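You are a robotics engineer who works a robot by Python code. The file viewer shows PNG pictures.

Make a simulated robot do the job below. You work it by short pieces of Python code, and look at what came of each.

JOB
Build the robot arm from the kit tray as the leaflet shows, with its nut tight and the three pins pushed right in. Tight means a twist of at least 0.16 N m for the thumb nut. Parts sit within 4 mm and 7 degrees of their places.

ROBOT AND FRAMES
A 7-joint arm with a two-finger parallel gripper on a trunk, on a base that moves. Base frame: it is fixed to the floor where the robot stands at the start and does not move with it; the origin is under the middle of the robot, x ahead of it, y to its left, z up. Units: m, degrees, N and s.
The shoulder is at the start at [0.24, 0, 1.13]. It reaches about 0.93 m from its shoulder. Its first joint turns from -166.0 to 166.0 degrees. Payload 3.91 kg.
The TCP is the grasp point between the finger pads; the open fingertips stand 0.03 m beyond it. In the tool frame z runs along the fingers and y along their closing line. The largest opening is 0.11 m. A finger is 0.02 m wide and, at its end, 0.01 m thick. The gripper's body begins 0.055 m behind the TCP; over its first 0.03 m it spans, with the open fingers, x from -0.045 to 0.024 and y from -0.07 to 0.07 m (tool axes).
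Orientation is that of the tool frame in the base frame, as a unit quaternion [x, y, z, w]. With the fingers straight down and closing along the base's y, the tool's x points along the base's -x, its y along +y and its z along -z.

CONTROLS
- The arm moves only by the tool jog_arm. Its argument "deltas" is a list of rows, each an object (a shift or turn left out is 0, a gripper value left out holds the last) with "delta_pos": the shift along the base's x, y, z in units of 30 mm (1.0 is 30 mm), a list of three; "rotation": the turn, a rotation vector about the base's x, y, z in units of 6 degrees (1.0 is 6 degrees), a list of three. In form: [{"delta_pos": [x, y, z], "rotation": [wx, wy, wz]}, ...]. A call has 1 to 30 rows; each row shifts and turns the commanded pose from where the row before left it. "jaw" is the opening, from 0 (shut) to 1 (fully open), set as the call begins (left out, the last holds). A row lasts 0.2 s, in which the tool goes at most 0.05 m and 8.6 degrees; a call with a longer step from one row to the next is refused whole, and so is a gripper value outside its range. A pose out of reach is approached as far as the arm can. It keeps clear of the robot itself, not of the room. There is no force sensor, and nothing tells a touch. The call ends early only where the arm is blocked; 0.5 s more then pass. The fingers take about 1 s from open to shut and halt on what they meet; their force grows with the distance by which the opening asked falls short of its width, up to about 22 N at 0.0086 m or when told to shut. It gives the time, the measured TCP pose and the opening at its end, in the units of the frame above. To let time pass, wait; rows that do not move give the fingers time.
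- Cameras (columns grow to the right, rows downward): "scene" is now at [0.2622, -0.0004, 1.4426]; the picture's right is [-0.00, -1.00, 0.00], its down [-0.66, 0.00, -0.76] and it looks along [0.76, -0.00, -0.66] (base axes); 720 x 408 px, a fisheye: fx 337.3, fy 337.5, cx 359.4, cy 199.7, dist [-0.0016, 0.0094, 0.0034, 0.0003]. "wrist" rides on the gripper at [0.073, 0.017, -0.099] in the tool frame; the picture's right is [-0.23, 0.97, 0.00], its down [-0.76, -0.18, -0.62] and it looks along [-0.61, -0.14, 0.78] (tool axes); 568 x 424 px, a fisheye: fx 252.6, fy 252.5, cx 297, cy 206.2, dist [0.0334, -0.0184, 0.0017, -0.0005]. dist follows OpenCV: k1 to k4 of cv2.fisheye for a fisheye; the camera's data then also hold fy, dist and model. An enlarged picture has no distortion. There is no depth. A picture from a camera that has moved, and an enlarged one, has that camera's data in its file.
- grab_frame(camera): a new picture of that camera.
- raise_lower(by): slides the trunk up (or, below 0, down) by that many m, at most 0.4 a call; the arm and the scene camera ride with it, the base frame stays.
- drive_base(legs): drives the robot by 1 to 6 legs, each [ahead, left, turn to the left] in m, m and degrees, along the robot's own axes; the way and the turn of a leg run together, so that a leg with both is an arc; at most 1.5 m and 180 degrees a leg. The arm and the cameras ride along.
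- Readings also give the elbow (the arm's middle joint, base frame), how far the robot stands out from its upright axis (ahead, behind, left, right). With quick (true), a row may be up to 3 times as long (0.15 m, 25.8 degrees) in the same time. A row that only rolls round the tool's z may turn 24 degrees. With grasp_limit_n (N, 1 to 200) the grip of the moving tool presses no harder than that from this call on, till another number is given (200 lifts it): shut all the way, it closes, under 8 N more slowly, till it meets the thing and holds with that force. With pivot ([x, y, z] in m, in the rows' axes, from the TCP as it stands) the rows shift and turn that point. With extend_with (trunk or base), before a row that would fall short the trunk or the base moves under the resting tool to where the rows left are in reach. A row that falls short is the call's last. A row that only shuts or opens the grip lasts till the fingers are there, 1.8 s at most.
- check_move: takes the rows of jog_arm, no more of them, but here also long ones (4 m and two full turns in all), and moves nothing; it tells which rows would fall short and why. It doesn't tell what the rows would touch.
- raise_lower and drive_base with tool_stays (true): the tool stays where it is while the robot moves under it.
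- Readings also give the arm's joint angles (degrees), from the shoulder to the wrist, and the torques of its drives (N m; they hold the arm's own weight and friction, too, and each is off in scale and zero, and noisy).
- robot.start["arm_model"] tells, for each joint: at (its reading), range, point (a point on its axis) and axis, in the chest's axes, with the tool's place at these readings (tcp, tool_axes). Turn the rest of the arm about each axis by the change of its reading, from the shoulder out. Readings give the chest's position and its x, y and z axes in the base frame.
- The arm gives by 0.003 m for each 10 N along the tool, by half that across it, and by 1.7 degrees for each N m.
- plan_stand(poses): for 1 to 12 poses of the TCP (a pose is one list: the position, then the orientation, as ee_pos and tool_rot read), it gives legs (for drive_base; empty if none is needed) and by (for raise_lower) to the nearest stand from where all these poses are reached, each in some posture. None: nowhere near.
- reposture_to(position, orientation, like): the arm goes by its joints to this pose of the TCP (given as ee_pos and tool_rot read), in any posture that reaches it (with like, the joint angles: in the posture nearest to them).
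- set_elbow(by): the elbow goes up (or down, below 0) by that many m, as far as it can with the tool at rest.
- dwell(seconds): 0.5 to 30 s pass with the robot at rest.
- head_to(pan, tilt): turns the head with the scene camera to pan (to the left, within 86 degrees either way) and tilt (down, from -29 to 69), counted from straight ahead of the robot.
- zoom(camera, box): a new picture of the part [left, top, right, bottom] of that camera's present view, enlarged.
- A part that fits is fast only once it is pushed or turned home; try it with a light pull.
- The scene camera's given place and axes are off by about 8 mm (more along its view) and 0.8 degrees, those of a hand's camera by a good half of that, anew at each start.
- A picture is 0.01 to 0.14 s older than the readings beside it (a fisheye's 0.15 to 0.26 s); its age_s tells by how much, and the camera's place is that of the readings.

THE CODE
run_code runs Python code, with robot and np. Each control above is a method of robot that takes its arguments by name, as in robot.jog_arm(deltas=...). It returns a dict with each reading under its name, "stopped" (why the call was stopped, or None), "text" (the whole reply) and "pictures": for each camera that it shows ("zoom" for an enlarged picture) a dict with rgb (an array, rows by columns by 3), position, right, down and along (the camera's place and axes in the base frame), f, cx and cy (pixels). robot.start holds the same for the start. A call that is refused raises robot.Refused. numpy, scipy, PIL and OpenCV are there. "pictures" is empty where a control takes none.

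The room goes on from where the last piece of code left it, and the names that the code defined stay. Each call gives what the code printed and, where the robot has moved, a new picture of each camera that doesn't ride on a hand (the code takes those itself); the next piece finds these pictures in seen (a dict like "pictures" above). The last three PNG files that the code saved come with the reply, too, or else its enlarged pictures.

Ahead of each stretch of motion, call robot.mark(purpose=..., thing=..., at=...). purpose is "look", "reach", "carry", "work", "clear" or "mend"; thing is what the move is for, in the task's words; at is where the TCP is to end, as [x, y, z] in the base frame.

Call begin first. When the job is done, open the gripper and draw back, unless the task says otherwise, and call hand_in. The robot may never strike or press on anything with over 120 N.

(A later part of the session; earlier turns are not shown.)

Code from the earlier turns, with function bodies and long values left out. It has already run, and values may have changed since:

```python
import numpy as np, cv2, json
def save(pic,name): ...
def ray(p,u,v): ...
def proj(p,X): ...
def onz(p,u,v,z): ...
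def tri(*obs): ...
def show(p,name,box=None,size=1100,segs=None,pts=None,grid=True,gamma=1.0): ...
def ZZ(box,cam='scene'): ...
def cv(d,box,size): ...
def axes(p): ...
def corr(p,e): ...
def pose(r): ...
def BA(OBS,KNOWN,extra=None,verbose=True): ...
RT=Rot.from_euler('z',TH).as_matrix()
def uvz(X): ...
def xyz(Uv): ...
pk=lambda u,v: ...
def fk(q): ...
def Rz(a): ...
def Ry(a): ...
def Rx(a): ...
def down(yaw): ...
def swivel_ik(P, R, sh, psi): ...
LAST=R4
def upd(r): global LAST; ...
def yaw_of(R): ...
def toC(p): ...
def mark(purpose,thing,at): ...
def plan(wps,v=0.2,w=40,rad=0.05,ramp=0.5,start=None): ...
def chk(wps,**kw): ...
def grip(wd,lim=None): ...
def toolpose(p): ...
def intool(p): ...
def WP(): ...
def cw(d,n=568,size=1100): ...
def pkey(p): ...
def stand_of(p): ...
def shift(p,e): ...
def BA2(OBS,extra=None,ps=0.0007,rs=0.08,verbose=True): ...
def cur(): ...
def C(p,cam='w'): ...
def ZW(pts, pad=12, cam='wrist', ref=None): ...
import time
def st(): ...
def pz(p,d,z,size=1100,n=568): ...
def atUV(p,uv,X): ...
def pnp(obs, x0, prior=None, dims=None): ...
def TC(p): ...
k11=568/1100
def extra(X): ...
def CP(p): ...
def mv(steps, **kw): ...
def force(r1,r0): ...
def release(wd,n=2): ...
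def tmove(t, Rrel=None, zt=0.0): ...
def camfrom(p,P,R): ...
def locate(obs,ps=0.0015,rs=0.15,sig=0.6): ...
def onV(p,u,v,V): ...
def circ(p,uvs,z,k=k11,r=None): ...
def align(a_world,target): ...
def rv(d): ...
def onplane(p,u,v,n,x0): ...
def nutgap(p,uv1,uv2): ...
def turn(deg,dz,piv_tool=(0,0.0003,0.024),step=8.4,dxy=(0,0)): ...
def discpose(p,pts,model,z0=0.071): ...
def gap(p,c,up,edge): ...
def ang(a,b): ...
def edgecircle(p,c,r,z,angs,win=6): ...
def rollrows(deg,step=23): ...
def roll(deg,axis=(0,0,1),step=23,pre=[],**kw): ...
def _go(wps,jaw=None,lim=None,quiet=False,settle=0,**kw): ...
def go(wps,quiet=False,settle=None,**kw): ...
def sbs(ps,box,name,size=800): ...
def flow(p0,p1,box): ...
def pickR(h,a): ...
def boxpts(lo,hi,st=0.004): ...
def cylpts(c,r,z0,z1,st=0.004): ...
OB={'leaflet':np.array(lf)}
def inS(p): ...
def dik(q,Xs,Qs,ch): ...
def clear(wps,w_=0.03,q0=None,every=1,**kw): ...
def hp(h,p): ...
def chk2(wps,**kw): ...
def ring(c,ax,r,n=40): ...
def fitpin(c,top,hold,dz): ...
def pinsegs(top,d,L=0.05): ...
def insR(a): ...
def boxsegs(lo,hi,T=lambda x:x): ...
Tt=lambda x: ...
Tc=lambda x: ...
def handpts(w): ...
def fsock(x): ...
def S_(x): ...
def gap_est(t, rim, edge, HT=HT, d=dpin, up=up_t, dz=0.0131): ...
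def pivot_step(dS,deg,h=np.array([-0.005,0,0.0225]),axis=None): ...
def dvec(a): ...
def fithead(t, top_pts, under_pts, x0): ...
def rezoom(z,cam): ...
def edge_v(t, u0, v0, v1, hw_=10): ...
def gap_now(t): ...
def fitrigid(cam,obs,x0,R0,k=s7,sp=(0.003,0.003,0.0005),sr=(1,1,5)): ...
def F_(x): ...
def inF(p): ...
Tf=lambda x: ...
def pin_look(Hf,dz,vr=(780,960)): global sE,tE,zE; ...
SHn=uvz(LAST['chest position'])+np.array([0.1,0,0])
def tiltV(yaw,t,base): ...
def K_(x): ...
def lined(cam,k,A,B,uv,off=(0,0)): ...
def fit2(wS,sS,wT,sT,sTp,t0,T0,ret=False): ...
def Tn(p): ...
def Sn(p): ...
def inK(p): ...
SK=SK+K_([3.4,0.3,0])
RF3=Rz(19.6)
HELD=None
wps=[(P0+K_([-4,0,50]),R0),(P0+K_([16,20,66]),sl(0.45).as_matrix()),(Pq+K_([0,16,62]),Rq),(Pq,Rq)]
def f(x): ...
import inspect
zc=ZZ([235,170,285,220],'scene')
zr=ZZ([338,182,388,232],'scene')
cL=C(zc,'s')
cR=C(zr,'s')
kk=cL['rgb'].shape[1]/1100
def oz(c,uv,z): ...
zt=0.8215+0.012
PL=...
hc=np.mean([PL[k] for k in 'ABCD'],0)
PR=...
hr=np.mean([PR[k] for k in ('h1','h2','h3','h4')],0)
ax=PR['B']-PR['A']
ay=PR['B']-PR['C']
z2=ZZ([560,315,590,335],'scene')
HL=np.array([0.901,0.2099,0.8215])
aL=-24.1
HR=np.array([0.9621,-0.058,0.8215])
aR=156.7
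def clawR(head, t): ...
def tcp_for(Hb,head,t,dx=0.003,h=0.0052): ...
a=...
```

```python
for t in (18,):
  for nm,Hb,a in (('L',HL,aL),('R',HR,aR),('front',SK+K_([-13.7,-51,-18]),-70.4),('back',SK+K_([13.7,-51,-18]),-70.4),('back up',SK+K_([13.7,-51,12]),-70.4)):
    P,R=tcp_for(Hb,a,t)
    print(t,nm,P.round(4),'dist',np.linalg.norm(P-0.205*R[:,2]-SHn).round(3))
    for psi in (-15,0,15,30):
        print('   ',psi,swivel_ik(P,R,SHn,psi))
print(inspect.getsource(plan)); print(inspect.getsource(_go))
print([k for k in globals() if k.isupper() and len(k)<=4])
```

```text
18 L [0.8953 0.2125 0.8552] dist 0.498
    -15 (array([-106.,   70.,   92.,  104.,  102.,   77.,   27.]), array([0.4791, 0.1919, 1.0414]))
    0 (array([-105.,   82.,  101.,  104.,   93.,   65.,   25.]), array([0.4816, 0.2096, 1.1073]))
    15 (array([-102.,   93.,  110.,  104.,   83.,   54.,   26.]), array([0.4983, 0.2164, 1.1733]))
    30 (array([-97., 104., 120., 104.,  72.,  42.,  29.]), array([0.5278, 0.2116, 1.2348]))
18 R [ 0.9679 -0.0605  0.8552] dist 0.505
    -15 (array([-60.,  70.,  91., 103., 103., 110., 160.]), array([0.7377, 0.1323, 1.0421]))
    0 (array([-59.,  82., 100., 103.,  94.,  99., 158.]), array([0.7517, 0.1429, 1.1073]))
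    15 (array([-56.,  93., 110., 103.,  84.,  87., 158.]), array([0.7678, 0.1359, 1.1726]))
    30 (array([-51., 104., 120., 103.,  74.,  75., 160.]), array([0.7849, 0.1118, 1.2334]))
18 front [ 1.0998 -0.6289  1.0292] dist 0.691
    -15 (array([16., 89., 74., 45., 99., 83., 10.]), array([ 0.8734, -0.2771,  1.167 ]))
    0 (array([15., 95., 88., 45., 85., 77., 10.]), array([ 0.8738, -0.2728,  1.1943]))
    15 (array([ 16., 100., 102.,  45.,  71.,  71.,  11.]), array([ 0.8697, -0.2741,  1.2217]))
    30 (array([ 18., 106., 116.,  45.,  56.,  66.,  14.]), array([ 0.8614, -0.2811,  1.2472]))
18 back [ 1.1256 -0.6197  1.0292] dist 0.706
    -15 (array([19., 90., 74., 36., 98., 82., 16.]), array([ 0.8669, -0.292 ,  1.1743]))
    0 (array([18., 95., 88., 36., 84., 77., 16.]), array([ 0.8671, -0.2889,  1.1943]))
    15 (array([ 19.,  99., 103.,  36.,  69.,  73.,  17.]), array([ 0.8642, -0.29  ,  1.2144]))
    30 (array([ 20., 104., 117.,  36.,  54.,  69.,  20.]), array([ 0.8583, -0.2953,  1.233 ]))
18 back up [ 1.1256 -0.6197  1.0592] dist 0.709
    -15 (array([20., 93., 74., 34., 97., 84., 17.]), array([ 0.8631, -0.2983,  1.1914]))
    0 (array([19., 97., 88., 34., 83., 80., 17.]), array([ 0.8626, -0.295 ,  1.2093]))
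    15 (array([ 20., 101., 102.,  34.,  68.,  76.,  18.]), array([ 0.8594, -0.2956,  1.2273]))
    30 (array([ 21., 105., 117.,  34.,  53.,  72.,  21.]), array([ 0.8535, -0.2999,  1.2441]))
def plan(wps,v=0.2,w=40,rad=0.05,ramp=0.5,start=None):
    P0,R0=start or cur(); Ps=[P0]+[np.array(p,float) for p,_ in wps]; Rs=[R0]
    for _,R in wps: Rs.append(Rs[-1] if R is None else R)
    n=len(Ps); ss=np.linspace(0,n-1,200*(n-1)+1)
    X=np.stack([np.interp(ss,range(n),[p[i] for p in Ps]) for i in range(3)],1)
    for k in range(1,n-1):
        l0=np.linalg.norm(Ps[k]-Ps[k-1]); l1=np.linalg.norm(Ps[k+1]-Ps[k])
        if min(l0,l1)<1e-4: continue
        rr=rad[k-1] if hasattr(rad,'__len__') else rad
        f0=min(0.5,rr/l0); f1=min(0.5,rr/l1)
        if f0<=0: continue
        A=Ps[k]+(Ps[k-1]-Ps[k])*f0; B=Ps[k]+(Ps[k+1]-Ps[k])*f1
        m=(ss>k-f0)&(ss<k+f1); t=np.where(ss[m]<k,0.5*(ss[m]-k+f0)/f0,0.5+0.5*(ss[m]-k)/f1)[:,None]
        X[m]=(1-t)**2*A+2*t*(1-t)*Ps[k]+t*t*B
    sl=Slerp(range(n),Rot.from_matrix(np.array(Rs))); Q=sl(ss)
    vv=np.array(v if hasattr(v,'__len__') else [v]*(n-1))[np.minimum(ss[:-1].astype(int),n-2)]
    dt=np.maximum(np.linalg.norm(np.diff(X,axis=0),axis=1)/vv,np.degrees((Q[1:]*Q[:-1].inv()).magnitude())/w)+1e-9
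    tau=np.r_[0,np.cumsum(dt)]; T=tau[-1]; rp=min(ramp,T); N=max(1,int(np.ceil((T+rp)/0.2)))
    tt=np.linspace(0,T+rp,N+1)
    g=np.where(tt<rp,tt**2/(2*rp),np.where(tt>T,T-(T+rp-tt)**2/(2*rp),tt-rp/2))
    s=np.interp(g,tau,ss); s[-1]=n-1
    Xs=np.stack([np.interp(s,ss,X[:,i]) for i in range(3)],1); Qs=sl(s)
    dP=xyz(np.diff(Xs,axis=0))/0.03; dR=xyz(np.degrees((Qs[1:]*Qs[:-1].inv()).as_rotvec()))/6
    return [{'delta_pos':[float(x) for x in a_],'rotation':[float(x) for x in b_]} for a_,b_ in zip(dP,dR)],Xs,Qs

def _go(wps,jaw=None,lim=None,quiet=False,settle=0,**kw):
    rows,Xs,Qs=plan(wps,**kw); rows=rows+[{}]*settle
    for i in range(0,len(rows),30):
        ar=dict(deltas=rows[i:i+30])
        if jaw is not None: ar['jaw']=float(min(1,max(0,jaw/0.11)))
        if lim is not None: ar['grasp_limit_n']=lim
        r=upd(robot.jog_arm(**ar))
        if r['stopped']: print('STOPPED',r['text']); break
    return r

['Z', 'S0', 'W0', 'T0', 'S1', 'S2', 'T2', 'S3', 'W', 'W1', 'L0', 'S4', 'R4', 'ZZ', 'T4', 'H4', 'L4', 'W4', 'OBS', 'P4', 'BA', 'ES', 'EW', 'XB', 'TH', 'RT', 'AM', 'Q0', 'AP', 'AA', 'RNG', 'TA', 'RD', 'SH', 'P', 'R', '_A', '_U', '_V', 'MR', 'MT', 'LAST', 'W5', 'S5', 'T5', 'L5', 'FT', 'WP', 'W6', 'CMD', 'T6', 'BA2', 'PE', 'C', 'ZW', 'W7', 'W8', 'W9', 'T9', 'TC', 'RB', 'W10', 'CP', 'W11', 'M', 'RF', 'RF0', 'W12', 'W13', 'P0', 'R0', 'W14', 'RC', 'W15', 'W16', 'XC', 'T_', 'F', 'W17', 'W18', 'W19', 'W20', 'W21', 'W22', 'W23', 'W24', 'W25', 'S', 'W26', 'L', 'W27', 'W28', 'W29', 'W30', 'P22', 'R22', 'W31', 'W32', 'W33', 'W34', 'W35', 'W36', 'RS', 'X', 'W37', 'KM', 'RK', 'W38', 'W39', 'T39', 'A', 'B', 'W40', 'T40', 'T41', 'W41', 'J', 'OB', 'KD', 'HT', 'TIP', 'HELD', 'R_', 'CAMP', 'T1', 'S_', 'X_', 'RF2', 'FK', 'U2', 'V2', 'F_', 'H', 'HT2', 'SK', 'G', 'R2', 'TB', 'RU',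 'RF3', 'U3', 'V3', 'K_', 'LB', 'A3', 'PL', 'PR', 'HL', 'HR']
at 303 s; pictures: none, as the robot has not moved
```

```python
Wpeg=ZZ([205,10,345,150],'wrist'); cpg=C(Wpeg,'w'); show(cpg,'a.png',grid=False,gamma=1.3)
TT=18
PgL,RgL=tcp_for(HL,aL,TT,dx=0.004,h=0.0048)
P0,R0=cur()
HELD=np.zeros((0,3)) if False else HELD
print(HELD.shape, OB.shape)
wps=[(P0-0.07*R0[:,2],R0),(np.array([1.0,-0.2,1.10]),clawR(-50,22)),(np.array([0.92,0.14,0.99]),clawR(aL-3,TT)),(PgL+[0,0,0.035],RgL)]
print(chk2(wps,v=[0.12,0.24,0.24,0.2],rad=[0.04,0.15,0.08]))
HELD0=HELD; HELD=np.array([[0,0,0.0]])
print(clear(wps,0.056,v=[0.12,0.24,0.24,0.2],rad=[0.04,0.15,0.08]))
```

```text
Traceback (most recent call last):
  File "code181", line 6, in <module>
    print(HELD.shape, OB.shape)
          ^^^^^^^^^^
AttributeError: 'NoneType' object has no attribute 'shape'
at 306 s; pictures: a.png
```

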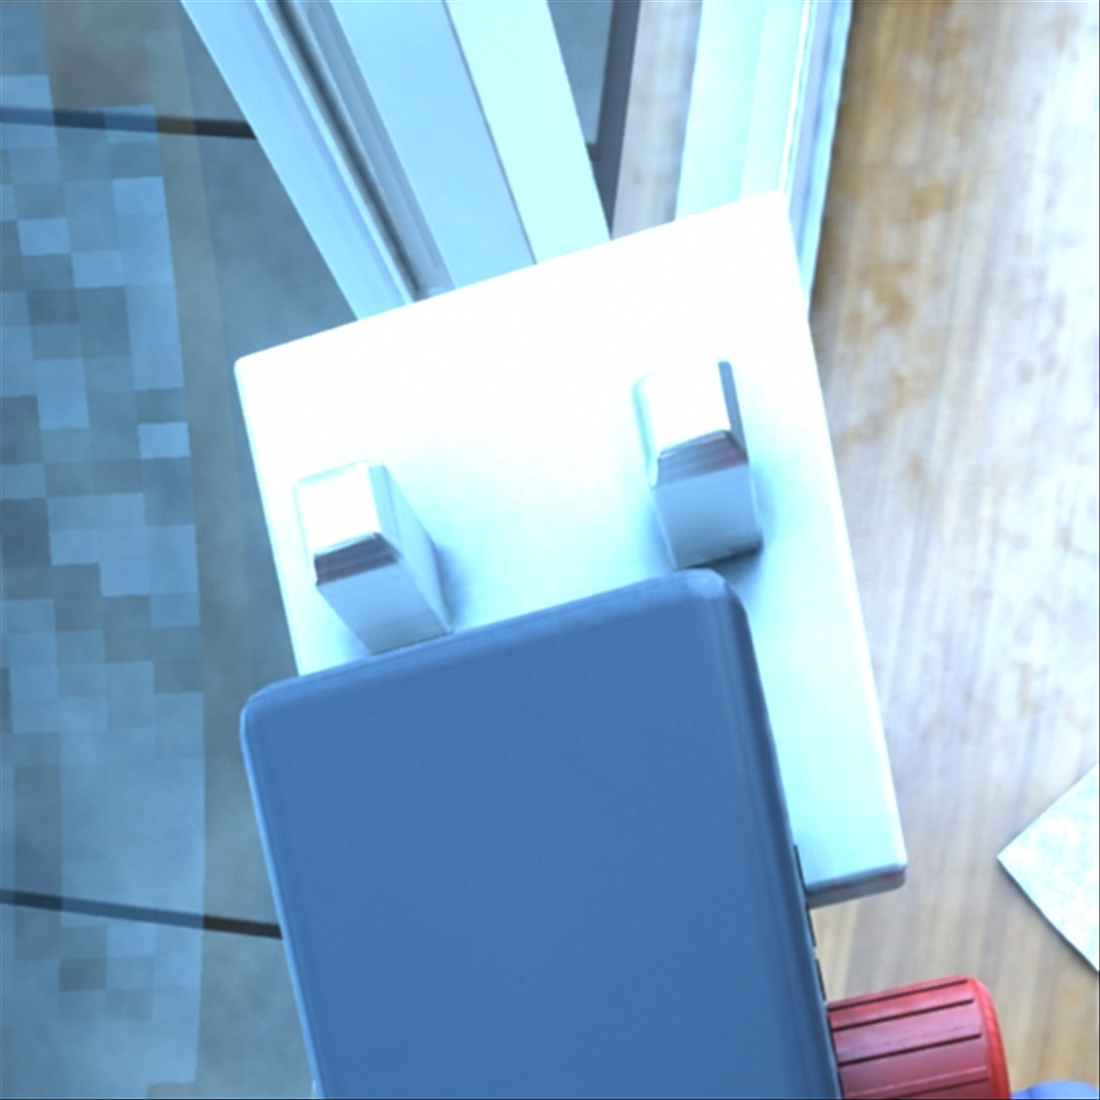

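```python
kw_=cpg['rgb'].shape[1]/1100; print(cpg['rgb'].shape)
def ow(c,uv,z): return onz(c,uv[0]*kw_,uv[1]*kw_,z)
zp=SK[2]-0.018
pc=[ow(cpg,u,zp) for u in ((234,362),(787,188),(906,866))]
print('plate',[np.linalg.norm(pc[0]-pc[1]),np.linalg.norm(pc[1]-pc[2])],np.degrees(np.arctan2(*(pc[0]-pc[1])[1::-1])),np.degrees(np.arctan2(*(pc[2]-pc[1])[1::-1]))-90)
rel=lambda p:((p-SK)@RF3*1e3).round(1)
for p in pc: print(rel(p))
def vert(c,top,bot,z0):
    b=ow(c,bot,z0); e,z=min((np.linalg.norm(ow(c,top,z)[:2]-b[:2]),z) for z in np.arange(z0,z0+0.03,0.0001)); return rel(b),round((z-z0)*1e3,1),round(e*1e3,2)
for top,bot in (((655,484),(673,570)),((750,459),(761,545)),((401,560),(452,633)),((317,587),(372,655)),((385,465),(437,548))): print(vert(cpg,top,bot,zp))
for h in (0.015,0.017,0.019):
    print(h,[rel(ow(cpg,u,zp+h)) for u in ((659,452),(728,430),(719,361),(645,377),(313,553),(379,532),(367,462),(298,482))])
print('motor',[rel(ow(cpg,u,SK[2]+0.026)) for u in ((243,700),(728,568))])
print(chk2(wps:=[(P0-0.07*R0[:,2],R0),(np.array([1.0,-0.2,1.10]),clawR(-50,22)),(np.array([0.92,0.14,0.99]),clawR(aL-3,TT)),(PgL+[0,0,0.035],RgL)],v=[0.12,0.24,0.24,0.2],rad=[0.04,0.15,0.08]))
print(clear(wps,0.056,v=[0.12,0.24,0.24,0.2],rad=[0.04,0.15,0.08]))
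```

```text
(568, 568, 3)
plate [np.float64(0.051715297182831), np.float64(0.05797903640479546)] 20.053881428574318 19.64869847076953
[ 25.6 -78.8 -18. ]
[-26.1 -79.2 -18. ]
[-26.2 -21.2 -18. ]
(array([-10.5, -51.1, -18. ]), np.float64(13.3), np.float64(0.66))
(array([-18.5, -51.2, -18. ]), np.float64(13.0), np.float64(0.34))
(array([ 10.5, -50.8, -18. ]), np.float64(13.3), np.float64(0.05))
(array([ 18.3, -50.7, -18. ]), np.float64(12.7), np.float64(0.15))
(array([ 10.3, -58.3, -18. ]), np.float64(13.2), np.float64(0.01))
0.015 [array([-12. , -52.4,  -3. ]), array([-17.6, -52.6,  -3. ]), array([-17.9, -57.7,  -3. ]), array([-12. , -58.1,  -3. ]), array([ 17.2, -52.2,  -3. ]), array([ 11.4, -52.4,  -3. ]), array([ 11.3, -57.8,  -3. ]), array([ 17.2, -57.8,  -3. ])]
0.017 [array([-12.1, -51.3,  -1. ]), array([-17.6, -51.5,  -1. ]), array([-17.9, -56.5,  -1. ]), array([-12.1, -56.9,  -1. ]), array([ 16.6, -51. ,  -1. ]), array([ 10.9, -51.2,  -1. ]), array([ 10.7, -56.6,  -1. ]), array([ 16.6, -56.6,  -1. ])]
0.019 [array([-12.2, -50.1,   1. ]), array([-17.6, -50.3,   1. ]), array([-17.9, -55.2,   1. ]), array([-12.2, -55.6,   1. ]), array([ 16. , -49.9,   1. ]), array([ 10.4, -50. ,   1. ]), array([ 10.2, -55.3,   1. ]), array([ 16. , -55.3,   1. ])]
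motor [array([ 14.4, -28.2,  26. ]), array([-16.4, -28.3,  26. ])]
(23, 'every row is in reach')
0 [ 1.082 -0.562  1.011] [-8. 93. 91. 80. 88. 57. -1.] E [ 0.9  -0.13  1.18] er0.000 [('fing-pin', 0), ('fing-unit', 4), ('fing-beam', 4)]
1 [ 1.082 -0.56   1.015] [-9. 93. 90. 80. 87. 57. -2.] E [ 0.9  -0.12  1.18] er0.000 [('fing-pin', 0), ('fing-unit', 4), ('fing-beam', 4)]
2 [ 1.079 -0.552  1.027] [-10.  94.  90.  82.  87.  58.  -2.] E [ 0.9  -0.12  1.19] er0.000 [('fing-pin', 1), ('fing-beam', 4), ('fing-unit', 5)]
3 [ 1.075 -0.541  1.046] [-12.  96.  88.  84.  86.  59.  -2.] E [ 0.9 -0.1  1.2] er0.000 [('fing-unit', 10), ('fing-beam', 12), ('fing-pin', 21)]
4 [ 1.07  -0.524  1.062] [-15.  97.  87.  87.  85.  60.  -2.] E [ 0.89 -0.09  1.21] er0.000 [('fing-beam', 25), ('fing-unit', 27), ('fing-pin', 44)]
5 [ 1.06  -0.482  1.074] [-21.  99.  86.  93.  84.  62.  -6.] E [ 0.88 -0.05  1.22] er0.000 [('fing-column', 33), ('fing-beam', 37), ('fing-unit', 71)]
6 [ 1.051 -0.436  1.078] [-27. 100.  85.  99.  83.  63.  -9.] E [ 0.87 -0.01  1.23] er0.000 [('fing-beam', 28), ('fing-column', 37), ('box-beam', 87)]
7 [ 1.041 -0.389  1.082] [-34. 101.  84. 105.  82.  65. -11.] E [0.85 0.03 1.24] er0.000 [('fing-beam', 32), ('fing-column', 61)]
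8 [ 1.031 -0.343  1.087] [-41. 102.  83. 109.  81.  66. -11.] E [0.83 0.06 1.24] er0.000 [('fing-beam', 51), ('fing-column', 98)]
9 [ 1.021 -0.296  1.089] [-48. 103.  81. 113.  80.  68. -12.] E [0.8  0.09 1.25] er0.000 [('fing-beam', 85)]
10 [ 1.01  -0.25   1.089] [-54. 103.  80. 116.  78.  69. -11.] E [0.77 0.12 1.25] er0.000 [('body-leaflet', 93)]
11 [ 1.    -0.203  1.086] [-61. 103.  80. 119.  78.  71. -10.] E [0.74 0.15 1.25] er0.000 [('body-leaflet', 83), ('box-leaflet', 94), ('fing-leaflet', 98)]
12 [ 0.99  -0.157  1.079] [-68. 101.  80. 121.  78.  72.  -8.] E [0.7  0.17 1.24] er0.000 [('body-leaflet', 72), ('box-leaflet', 82), ('fing-leaflet', 87)]
13 [ 0.979 -0.112  1.069] [-74. 100.  80. 122.  78.  72.  -5.] E [0.67 0.19 1.23] er0.000 [('body-leaflet', 60), ('fing-leaflet', 76), ('box-leaflet', 86)]
14 [ 0.969 -0.067  1.057] [-81.  99.  81. 123.  79.  72.  -3.] E [0.63 0.2  1.22] er0.000 [('body-leaflet', 69), ('fing-leaflet', 82)]
15 [ 0.958 -0.023  1.043] [-86.  97.  82. 123.  80.  73.   1.] E [0.6  0.21 1.21] er0.000 [('body-leaflet', 94)]
16 [0.948 0.022 1.028] [-91.  96.  84. 122.  80.  73.   4.] E [0.57 0.22 1.2 ] er0.000 []
17 [0.937 0.066 1.014] [-95.  94.  86. 120.  81.  73.   8.] E [0.54 0.22 1.19] er0.000 []
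18 [0.927 0.109 0.996] [-99.  93.  88. 117.  83.  73.  11.] E [0.52 0.22 1.19] er0.000 []
19 [0.917 0.145 0.973] [-101.   91.   90.  114.   85.   72.   15.] E [0.5  0.22 1.17] er0.000 []
20 [0.909 0.172 0.945] [-103.   89.   93.  111.   86.   70.   19.] E [0.49 0.22 1.16] er0.000 []
21 [0.902 0.194 0.915] [-104.   87.   96.  108.   88.   69.   22.] E [0.48 0.21 1.14] er0.000 [('fing-rim', 93)]
22 [0.898 0.208 0.896] [-105.   85.   97.  106.   89.   68.   24.] E [0.48 0.21 1.13] er0.000 [('fing-rim', 71)]
23 [0.896 0.212 0.89 ] [-105.   85.   98.  106.   90.   67.   24.] E [0.48 0.21 1.13] er0.000 [('fing-rim', 65)]
[-104.8428   84.8208   97.8826  105.6984   89.793    67.3155   24.3579]
at 309 s; pictures: scene
```

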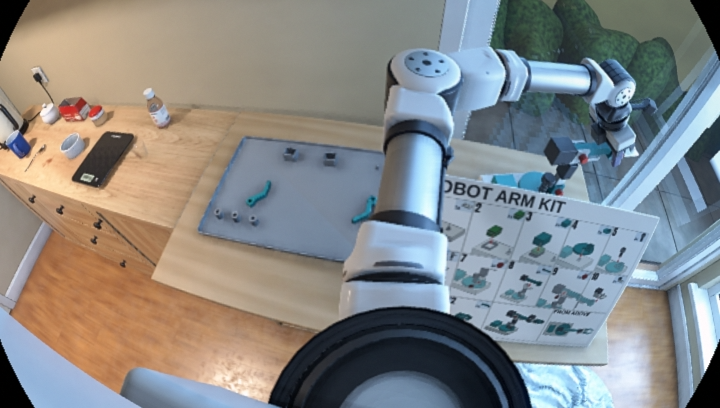

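```python
mark('clear','pin 3',P0-0.07*R0[:,2])
release(0.056,2); print(LAST['width'])
mark('reach','claw',PgL)
go(wps,v=[0.12,0.24,0.24,0.2],rad=[0.04,0.15,0.08],jaw=0.056)
W=WP(); show(C(W,'w'),'a.png',grid=False)
def clawpts(sg):
    # top outline in the claw frame (m), sg=+1: elbow to the left
    hub=np.array([[-8.1,-8.1],[8.1,-8.1],[8.1,8.1],[-8.1,8.1]]); hole=hub*4.3/8.1
    arm=np.array([[8.1,5.8*sg],[36,15.4*sg],[68.2,0],[68.2,-4.8*sg],[59.5,-4.8*sg],[36,7*sg],[8.1,-5.3*sg]])
    return [np.c_[a,np.full(len(a),13)]/1e3 for a in (hub,hole,arm)]
def clawsegs(Hb,R,sg):
    out=[]
    for a in clawpts(sg):
        p=Hb+a@R.T; out+= [(p[i],p[(i+1)%len(p)]) for i in range(len(p))]
    return out
WcL=ZW(np.vstack([HL+a@Rz(aL).T for a in clawpts(-1)]),14); cw=C(WcL,'w'); show(cw,'b.png',grid=False,segs=clawsegs(HL,Rz(aL),-1))
```

```text
0.056
t 315.0 P [0.8941 0.2117 0.887 ] yaw 155.77 z-axis [ 0.2786 -0.1284 -0.9518] w 0.056 stop None | read-pic mm [ 0.5  0.8 -1. ] 
  q [-105.2, 85.7, 98.4, 105.6, 88.9, 66.8, 24.9] elbow [0.4799 0.2107 1.1289] chestz 1.1601 tq [-1.01, 15.77, -8.51, 0.72, -0.08, -0.44, 0.01]
  NOTE ["joints allow a turn about the tool's z of: [140.0, -190.0]"]
  rows 23 err mm [-2.1 -0.3 -2.8] deg [-0.09  0.19 -0.13]
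at 315 s; pictures: scene, a.png, b.png
```

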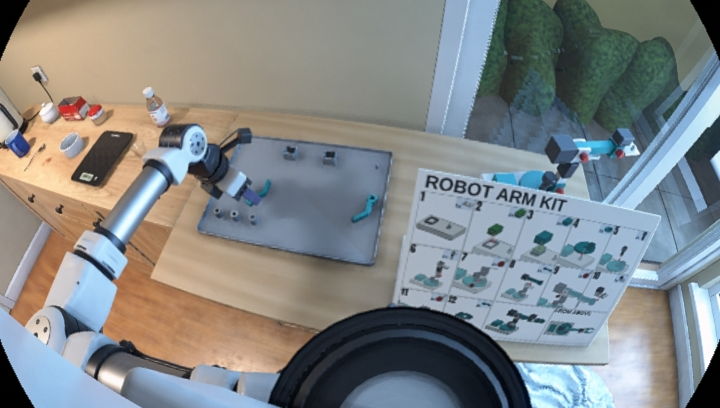

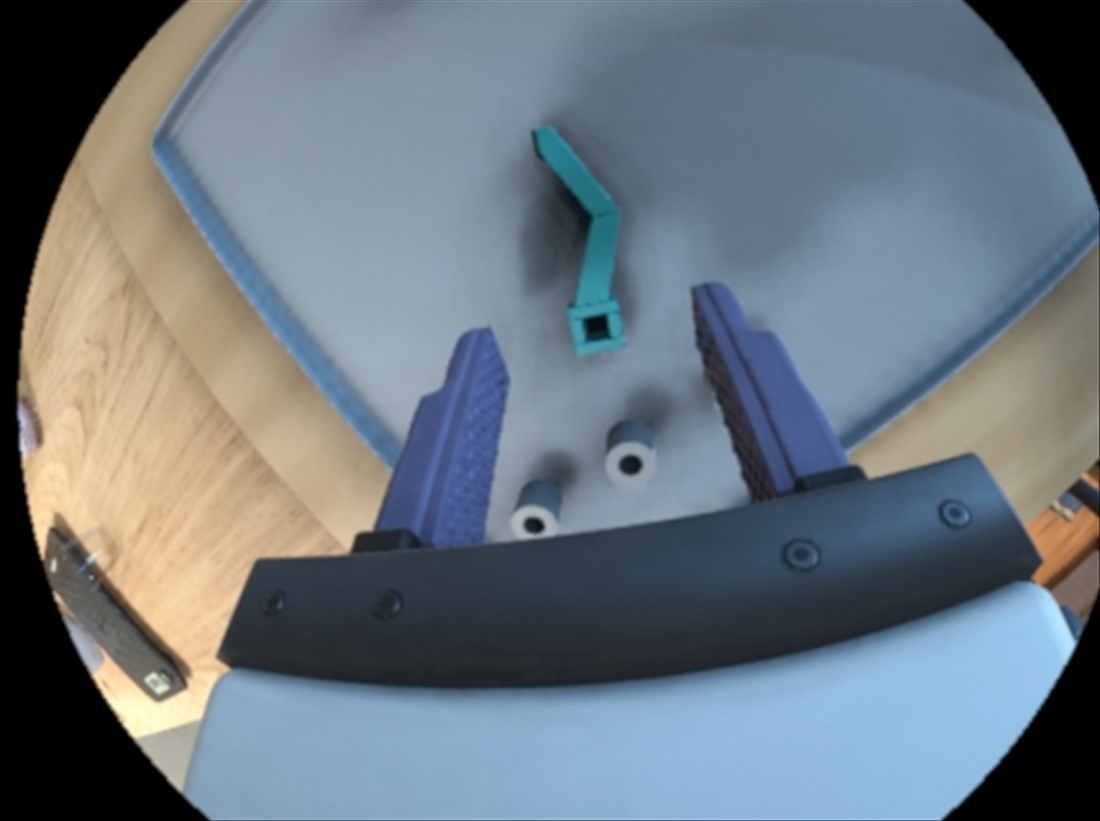

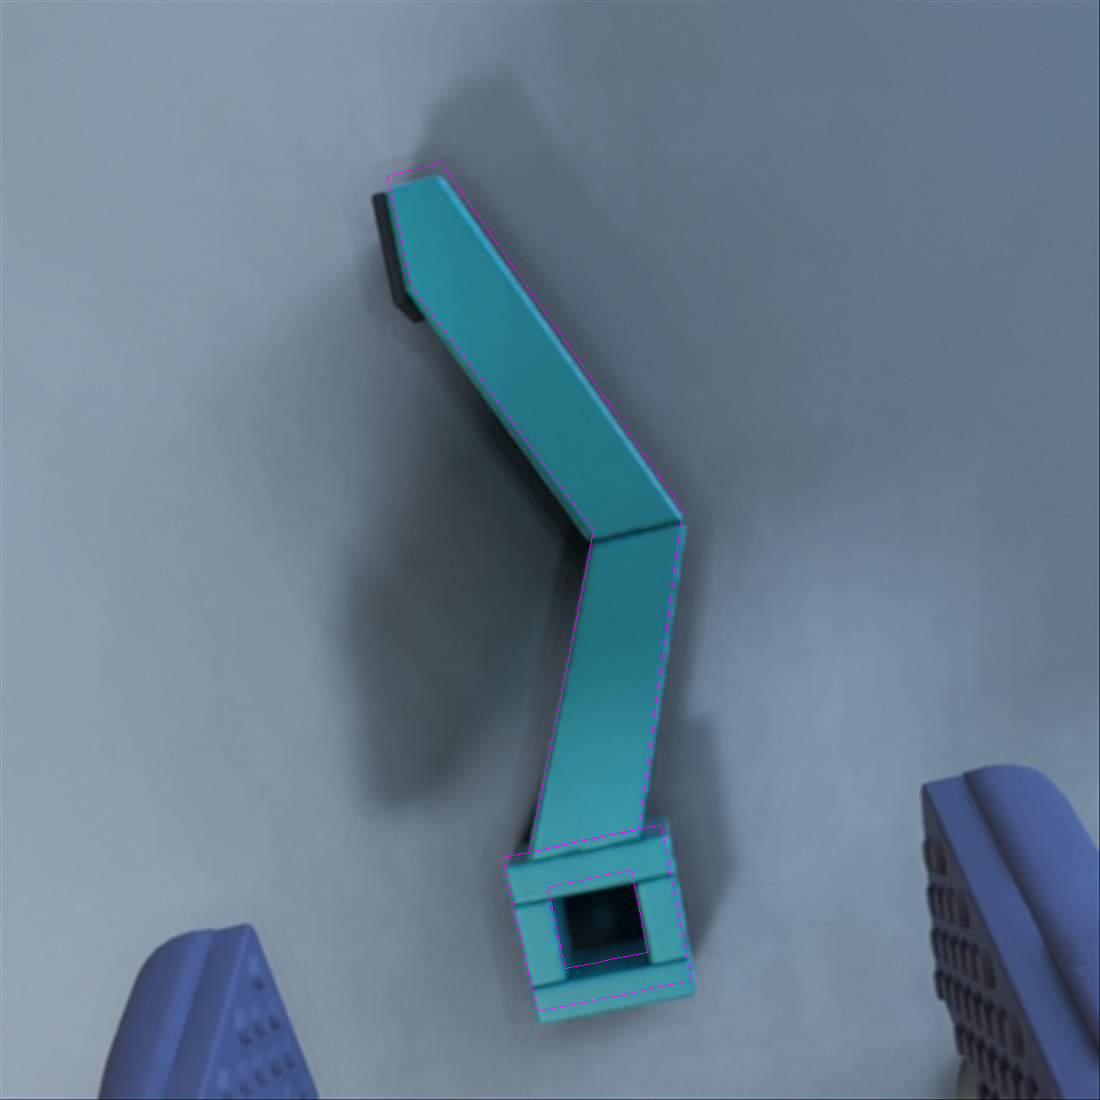

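```python
obs=[((-8.1,8.1,13),(541,1022)),((-8.1,-8.1,13),(696,992)),((8.1,-8.1,13),(667,836)),((8.1,8.1,13),(506,868)),((36,-15.4,13),(686,520)),((36,-7,13),(591,540)),((68.2,0,13),(441,175)),((68.2,4.8,13),(389,189)),((59.5,4.8,13),(409,290))]
obs=[(np.array(p)/1e3,uv) for p,uv in obs]
Hf,Rf,dr,res=fitrigid(cw,obs,HL,Rz(aL),k=k11,sp=(0.005,0.005,0.005),sr=(0.3,0.3,5)); print(Hf,(Hf-HL)*1e3,dr,res)
Pn,Rn=toolpose(WcL); Pn=uvz(Pn); Rn=RT.T@Rn; print(Pn,cur()[0])
Hf2,Rf2,dr2,res2=fitrigid(cw,obs,HL,Rz(aL),k=k11,sp=(0.005,0.005,0.0001),sr=(0.3,0.3,5)); print(Hf2,(Hf2-HL)*1e3,dr2,res2)
z2=ZZ([430,285,490,325],'scene'); show(C(z2,'s'),'a.png',grid=False)
z3=ZZ([540,120,650,180],'scene'); sDone3=C(z3,'s'); show(sDone3,'b.png',grid=False)
```

```text
[0.9    0.2101 0.8226] [-0.9571  0.2032  1.1265] [0.0457 0.1637 0.2857] [-0.3  0.4 -0.3 -0.5 -2.  -1.5 -0.6  0.7 -1.2 -1.   4.5  0.7 -0.9 -2.9 -1.9 -2.   2.5  6.2]
[0.8941 0.2117 0.887 ] [0.8941 0.2117 0.887 ]
[0.9001 0.2101 0.8216] [-0.8504  0.2318  0.1277] [-0.1298 -0.2995  0.2487] [-0.2 -2.1 -1.2 -2.8 -2.5 -2.6 -0.3 -0.6 -1.7 -0.3  4.4  1.2 -0.4 -1.5 -1.3 -0.6  3.   7.4]
at 315 s; pictures: a.png, b.png
```

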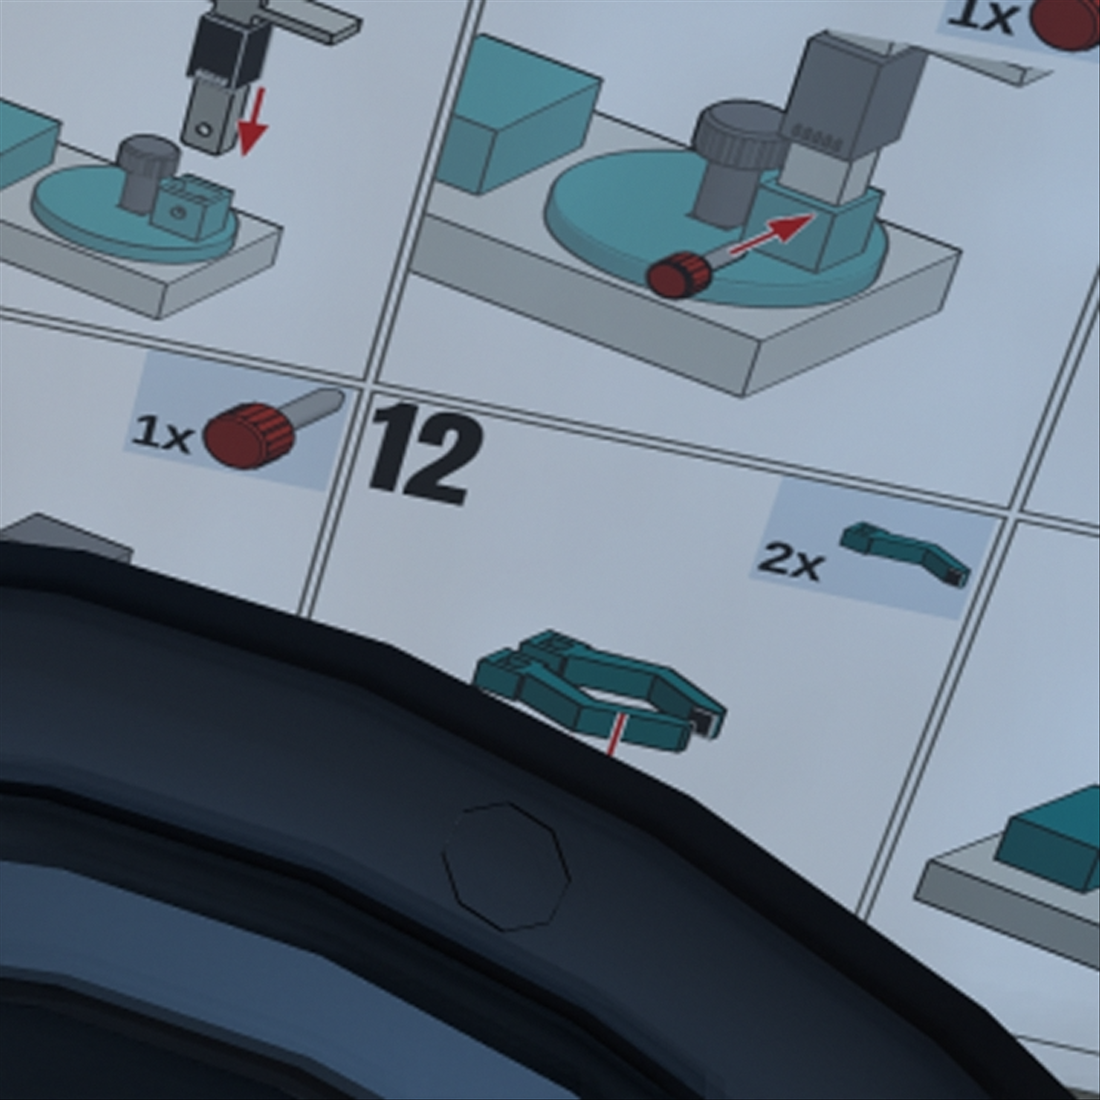

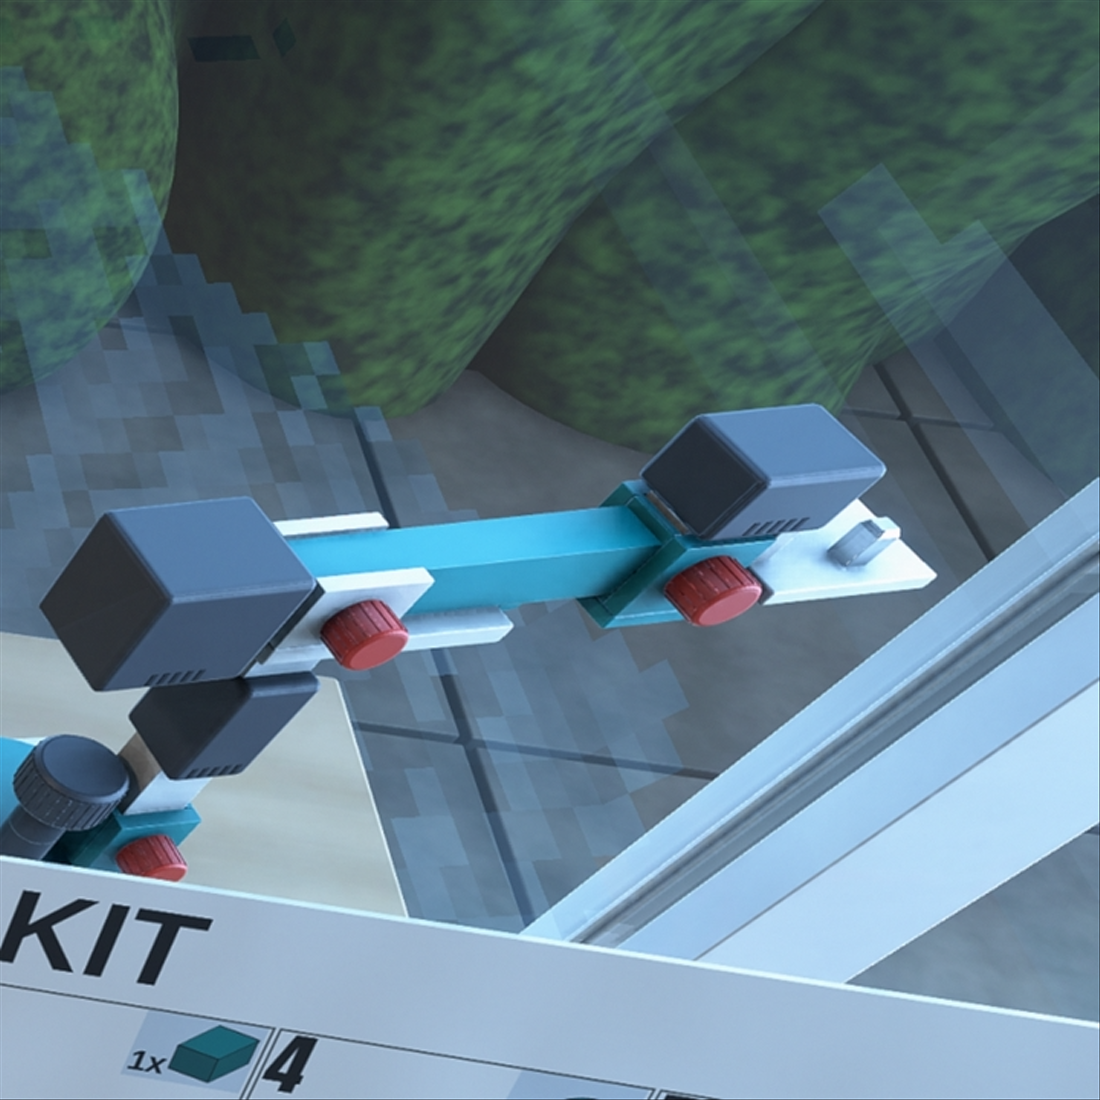

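```python
Hb=np.array([0.9000,0.2101,0.8222]); aL=-23.85
PgL,RgL=tcp_for(Hb,aL,TT,dx=0.004,h=0.0048)
mark('reach','claw',PgL)
go([(PgL,RgL)],v=0.07,jaw=0.030,settle=1,quiet=True)
grip(0.0,14); time.sleep(0.2)
TgL=np.array(LAST['joint torques'])
WgL=ZW(np.vstack([Hb+a@Rz(aL).T for a in clawpts(-1)]),14); cw=C(WgL,'w'); show(cw,'b.png',grid=False,segs=clawsegs(Hb,Rz(aL),-1))
```

```text
t 317.7 P [0.8976 0.2142 0.856 ] yaw 156.67 z-axis [ 0.2899 -0.1265 -0.9486] w 0.0164 stop None | read-pic mm [-0.6  1.2 -0.5] 
  q [-104.8, 83.2, 101.0, 103.9, 91.4, 64.1, 25.1] elbow [0.4841 0.2093 1.1127] chestz 1.1602 tq [-0.31, 14.99, -6.47, 0.5, 0.19, -0.14, -0.08]
  NOTE ["joints allow a turn about the tool's z of: [140.0, -200.0]"]
at 318 s; pictures: scene, b.png
```

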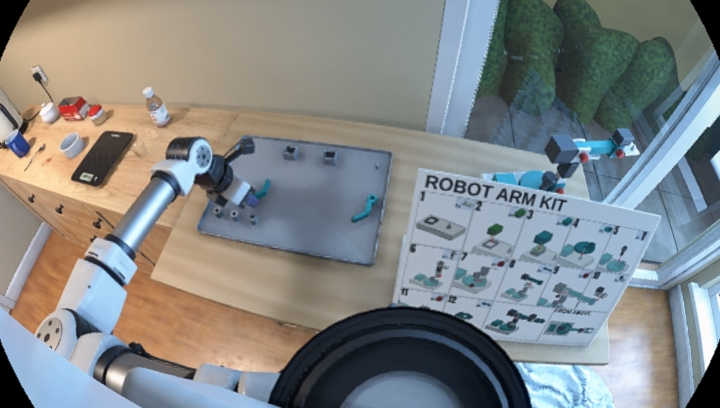

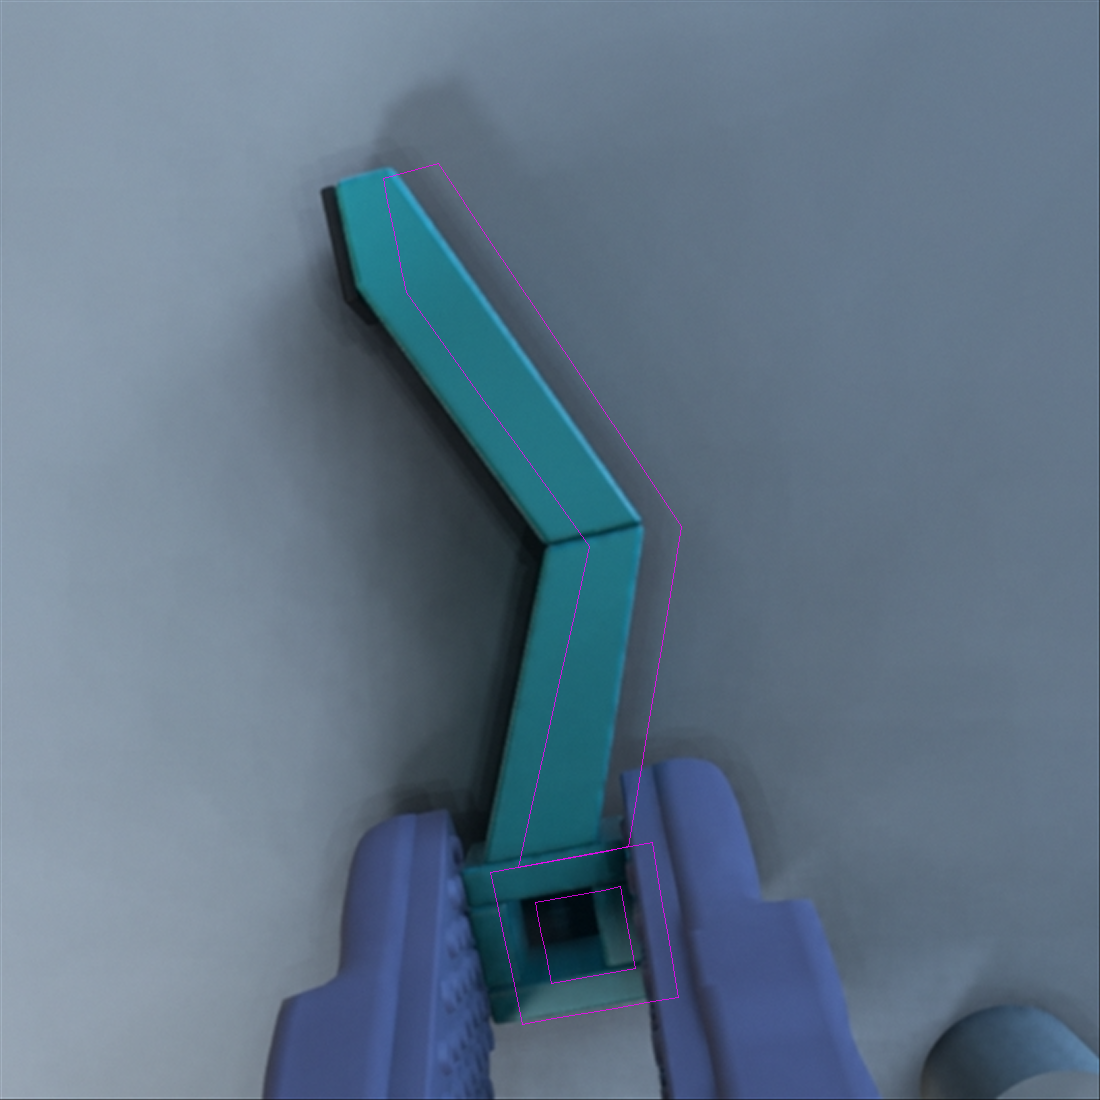

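```python
ct=TC(WgL)
Rn0=clawR(0,TT)            # tool axes in the claw's frame (nominal)
Hn=Rn0.T@(-tcp_for(np.zeros(3),0,TT,dx=0.004,h=0.0048)[0]); print('nominal',Hn*1e3)
obs=[((-8.1,8.1,13),(497,1023)),((8.1,8.1,13),(462,868)),((36,-15.4,13),(642,522)),((36,-7,13),(547,545)),((68.2,0,13),(391,167)),((68.2,4.8,13),(337,181)),((60,4.8,13),(358,288)),((4.2,4.2,13),(503,899)),((-4.2,4.2,13),(519,985)),((-4.2,-4.2,13),(607,966))]
obs=[(np.array(p)/1e3,uv) for p,uv in obs]
Ht,Rt,dr,res=fitrigid(ct,obs,Hn,Rn0.T,k=k11,sp=(0.003,0.0005,0.002),sr=(1,1,1)); print(Ht*1e3,dr,res)
print('claw axes in counter frame',(cur()[1]@Rt).round(3), 'offset in claw frame',(Rt.T@(Ht-Hn)*1e3).round(2))
PEG={'f':np.array([-14.2,-54.3,-17.]),'b':np.array([14.2,-54.3,-17.])}
Rpl=Rz(-70.4)@Rt.T
Ppl=SK+K_(PEG['f'])-Rpl@Ht; print(Ppl)
P0,R0=cur()
HELD=np.vstack([Ht+(a+[0,0,dz])@Rt.T for a in clawpts(-1) for dz in (0,-0.013)])
wps=[(P0+[0,0,0.06],R0),(np.array([0.93,0.11,1.02]),clawR(aL-6,TT)),(np.array([1.0,-0.2,1.11]),clawR(-45,TT)),(Ppl+K_([-4,22,75]),Rpl),(Ppl+[0,0,0.028],Rpl)]
kw=dict(v=[0.15,0.24,0.24,0.22,0.1],rad=[0.04,0.08,0.15,0.04])
print(chk2(wps,**kw)); clear(wps,0.0164,**kw)
```

```text
nominal [-5.2875  0.     33.329 ]
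[-6.2399 -0.0571 33.2156] [-0.3561 -1.0581 -0.5571] [-2.5  0.1 -3.1  3.8 -1.4 -0.2  2.6 -1.2 -0.8 -1.1 -0.9  0.8  2.2  0.2  2.5  2.7  4.2 -4.3 -2.7 -0.7]
claw axes in counter frame [[ 0.921  0.389  0.014]
 [-0.389  0.921  0.005]
 [-0.011 -0.01   1.   ]] offset in claw frame [-0.94  0.07 -0.2 ]
[ 1.1006 -0.6335  1.0299]
(27, 'every row is in reach')
0 [0.898 0.214 0.856] [-104.   83.  101.  104.   91.   64.   25.] E [0.48 0.21 1.11] er0.000 [('fing-rim', 67), ('body-rim', 71), ('box-rim', 74)]
1 [0.898 0.214 0.862] [-104.   84.  100.  104.   91.   65.   25.] E [0.48 0.21 1.11] er0.000 [('fing-rim', 68), ('body-rim', 77), ('box-rim', 79)]
2 [0.898 0.214 0.879] [-105.   85.   99.  105.   90.   66.   24.] E [0.48 0.21 1.12] er0.000 [('fing-rim', 76), ('held-rim', 85), ('body-rim', 94)]
3 [0.899 0.211 0.906] [-105.   87.   97.  106.   87.   68.   23.] E [0.48 0.21 1.14] er0.000 [('fing-rim', 89), ('held-rim', 96)]
4 [0.905 0.19  0.94 ] [-104.   90.   93.  109.   85.   70.   21.] E [0.49 0.21 1.16] er0.000 []
5 [0.915 0.157 0.973] [-102.   92.   90.  112.   83.   71.   18.] E [0.5  0.22 1.17] er0.000 []
6 [0.926 0.122 1.001] [-99.  94.  87. 115.  81.  73.  14.] E [0.51 0.22 1.19] er0.000 []
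7 [0.936 0.082 1.024] [-96.  97.  85. 117.  79.  74.  10.] E [0.53 0.22 1.2 ] er0.000 []
8 [0.946 0.039 1.041] [-92.  98.  83. 120.  78.  74.   5.] E [0.56 0.21 1.22] er0.000 []
9 [ 0.956 -0.005  1.053] [-87. 100.  82. 121.  77.  74.   1.] E [0.59 0.21 1.23] er0.000 []
10 [ 0.966 -0.049  1.066] [-82. 102.  80. 121.  76.  74.  -3.] E [0.62 0.2  1.24] er0.000 [('body-leaflet', 83)]
11 [ 0.976 -0.093  1.078] [-76. 104.  79. 121.  75.  74.  -7.] E [0.66 0.19 1.25] er0.000 [('body-leaflet', 69), ('box-leaflet', 96), ('fing-leaflet', 96)]
12 [ 0.986 -0.138  1.089] [-69. 106.  79. 120.  74.  74. -10.] E [0.69 0.17 1.26] er0.000 [('body-leaflet', 79), ('box-leaflet', 87)]
13 [ 0.996 -0.183  1.097] [-63. 107.  79. 118.  74.  73. -13.] E [0.73 0.14 1.27] er0.000 [('body-leaflet', 91), ('box-leaflet', 97)]
14 [ 1.005 -0.226  1.102] [-56. 108.  80. 115.  74.  73. -15.] E [0.76 0.12 1.28] er0.000 []
15 [ 1.015 -0.268  1.106] [-49. 109.  81. 111.  74.  73. -15.] E [0.79 0.09 1.28] er0.000 [('held-beam', 88)]
16 [ 1.024 -0.31   1.108] [-42. 109.  83. 107.  74.  73. -15.] E [0.81 0.06 1.28] er0.000 [('held-beam', 62), ('fing-beam', 90)]
17 [ 1.033 -0.352  1.108] [-35. 109.  84. 103.  75.  73. -15.] E [0.83 0.02 1.28] er0.000 [('held-beam', 54), ('fing-beam', 66), ('held-column', 73)]
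18 [ 1.042 -0.395  1.108] [-28. 109.  86.  97.  75.  74. -14.] E [ 0.85 -0.01  1.28] er0.000 [('held-beam', 54), ('fing-beam', 56), ('held-column', 62)]
19 [ 1.051 -0.437  1.107] [-21. 109.  87.  91.  75.  74. -11.] E [ 0.87 -0.05  1.28] er0.000 [('held-beam', 54), ('fing-beam', 56), ('held-column', 60)]
20 [ 1.06  -0.479  1.107] [-14. 108.  89.  84.  76.  75.  -9.] E [ 0.88 -0.09  1.27] er0.000 [('held-unit', 41), ('held-column', 60), ('held-beam', 61)]
21 [ 1.069 -0.521  1.106] [ -7. 107.  90.  76.  76.  75.  -5.] E [ 0.88 -0.14  1.26] er0.000 [('held-unit', 32), ('fing-unit', 53), ('held-beam', 58)]
22 [ 1.078 -0.563  1.106] [  1. 105.  91.  66.  76.  77.   0.] E [ 0.88 -0.18  1.26] er0.000 [('held-unit', 32), ('fing-unit', 36), ('held-beam', 58)]
23 [ 1.088 -0.604  1.1  ] [ 10. 104.  92.  54.  76.  78.   7.] E [ 0.88 -0.24  1.24] er0.000 [('held-unit', 27), ('fing-unit', 29), ('held-beam', 53)]
24 [ 1.093 -0.62   1.088] [ 13. 102.  92.  49.  77.  77.   9.] E [ 0.87 -0.26  1.24] er0.000 [('held-unit', 15), ('fing-unit', 18), ('held-beam', 44)]
25 [ 1.097 -0.628  1.072] [ 15. 101.  93.  46.  77.  76.  10.] E [ 0.87 -0.27  1.23] er0.000 [('held-unit', 11), ('fing-unit', 15), ('held-beam', 34)]
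26 [ 1.1   -0.632  1.061] [ 16. 100.  93.  44.  78.  76.  11.] E [ 0.87 -0.28  1.22] er0.000 [('held-unit', 15), ('fing-unit', 16), ('held-beam', 32)]
27 [ 1.101 -0.633  1.058] [ 16. 100.  94.  44.  78.  76.  11.] E [ 0.87 -0.28  1.22] er0.000 [('held-unit', 12), ('fing-unit', 14), ('held-beam', 32)]
at 318 s; pictures: scene
```

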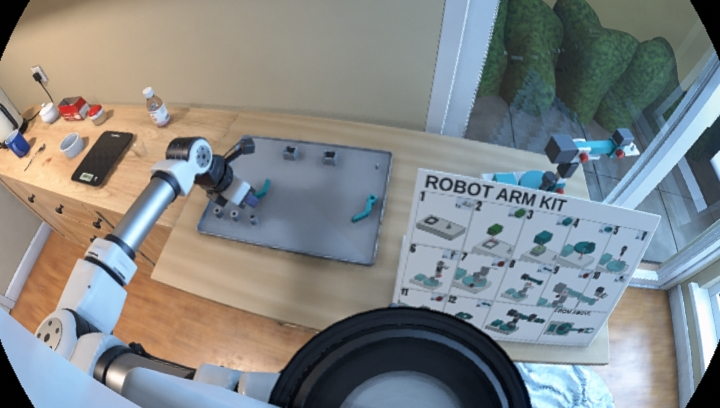

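```python
wps[3]=(Ppl+K_([-4,10,75]),Rpl)
mark('carry','claw',Ppl)
go(wps,**kw)
Tq=np.array(LAST['joint torques'])
def boxl(lo,hi):
    c=np.array([[x,y,z] for x in (lo[0],hi[0]) for y in (lo[1],hi[1]) for z in (lo[2],hi[2])],float)
    return [(c[i],c[j]) for i in range(8) for j in range(i+1,8) if bin(i^j).count('1')==1]
# unit model (mm), origin on the plate's top midway between the pegs, axes U3,V3,z
def unitsegs(O,R):
    s=boxl((-25.8,-24.3,0),(25.8,33.5,0))+boxl((-18.4,-3.9,0),(-10.5,3.9,13.1))+boxl((10.5,-3.9,0),(18.4,3.9,13.1))+boxl((-17.3,-2.8,15.4),(-11.6,2.8,15.4))+boxl((11.6,-2.8,15.4),(17.3,2.8,15.4))+boxl((-16.4,26.4,44),(14.4,67,44))
    return [(O+R@a/1e3,O+R@b/1e3,(255,255,0,200)) for a,b in s]
OU=SK+K_([0,-54.7,-18])
P0,R0=cur()
Wh=ZW(np.vstack([OU+K_([30,-35,0]),OU+K_([-40,-35,0]),OU+K_([30,35,20]),OU+K_([-40,35,20])]),6); cw=C(Wh,'w'); show(cw,'a.png',grid=False,segs=unitsegs(OU,RF3)+clawsegs(P0+R0@Ht,R0@Rt,-1)); show(cw,'b.png',grid=False)
zs=ZZ([595,115,665,185],'scene'); show(C(zs,'s'),'c.png',grid=False)
```

```text
t 323.8 P [ 1.0982 -0.6317  1.0571] yaw 108.96 z-axis [ 0.1134 -0.3005 -0.947 ] w 0.0164 stop None | read-pic mm [ 1.3  0.5 -0.3] 
  q [15.5, 99.6, 93.6, 45.0, 77.8, 75.7, 10.6] elbow [ 0.872  -0.2734  1.2194] chestz 1.1606 tq [-0.61, 24.24, -6.11, -1.66, -0.1, -0.37, -0.04]
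  NOTE ["joints allow a turn about the tool's z of: [160.0, -180.0]"]
  rows 27 err mm [-2.4  1.8 -0.8] deg [ 0.34  0.04 -0.22]
at 324 s; pictures: scene, a.png, b.png, c.png
```

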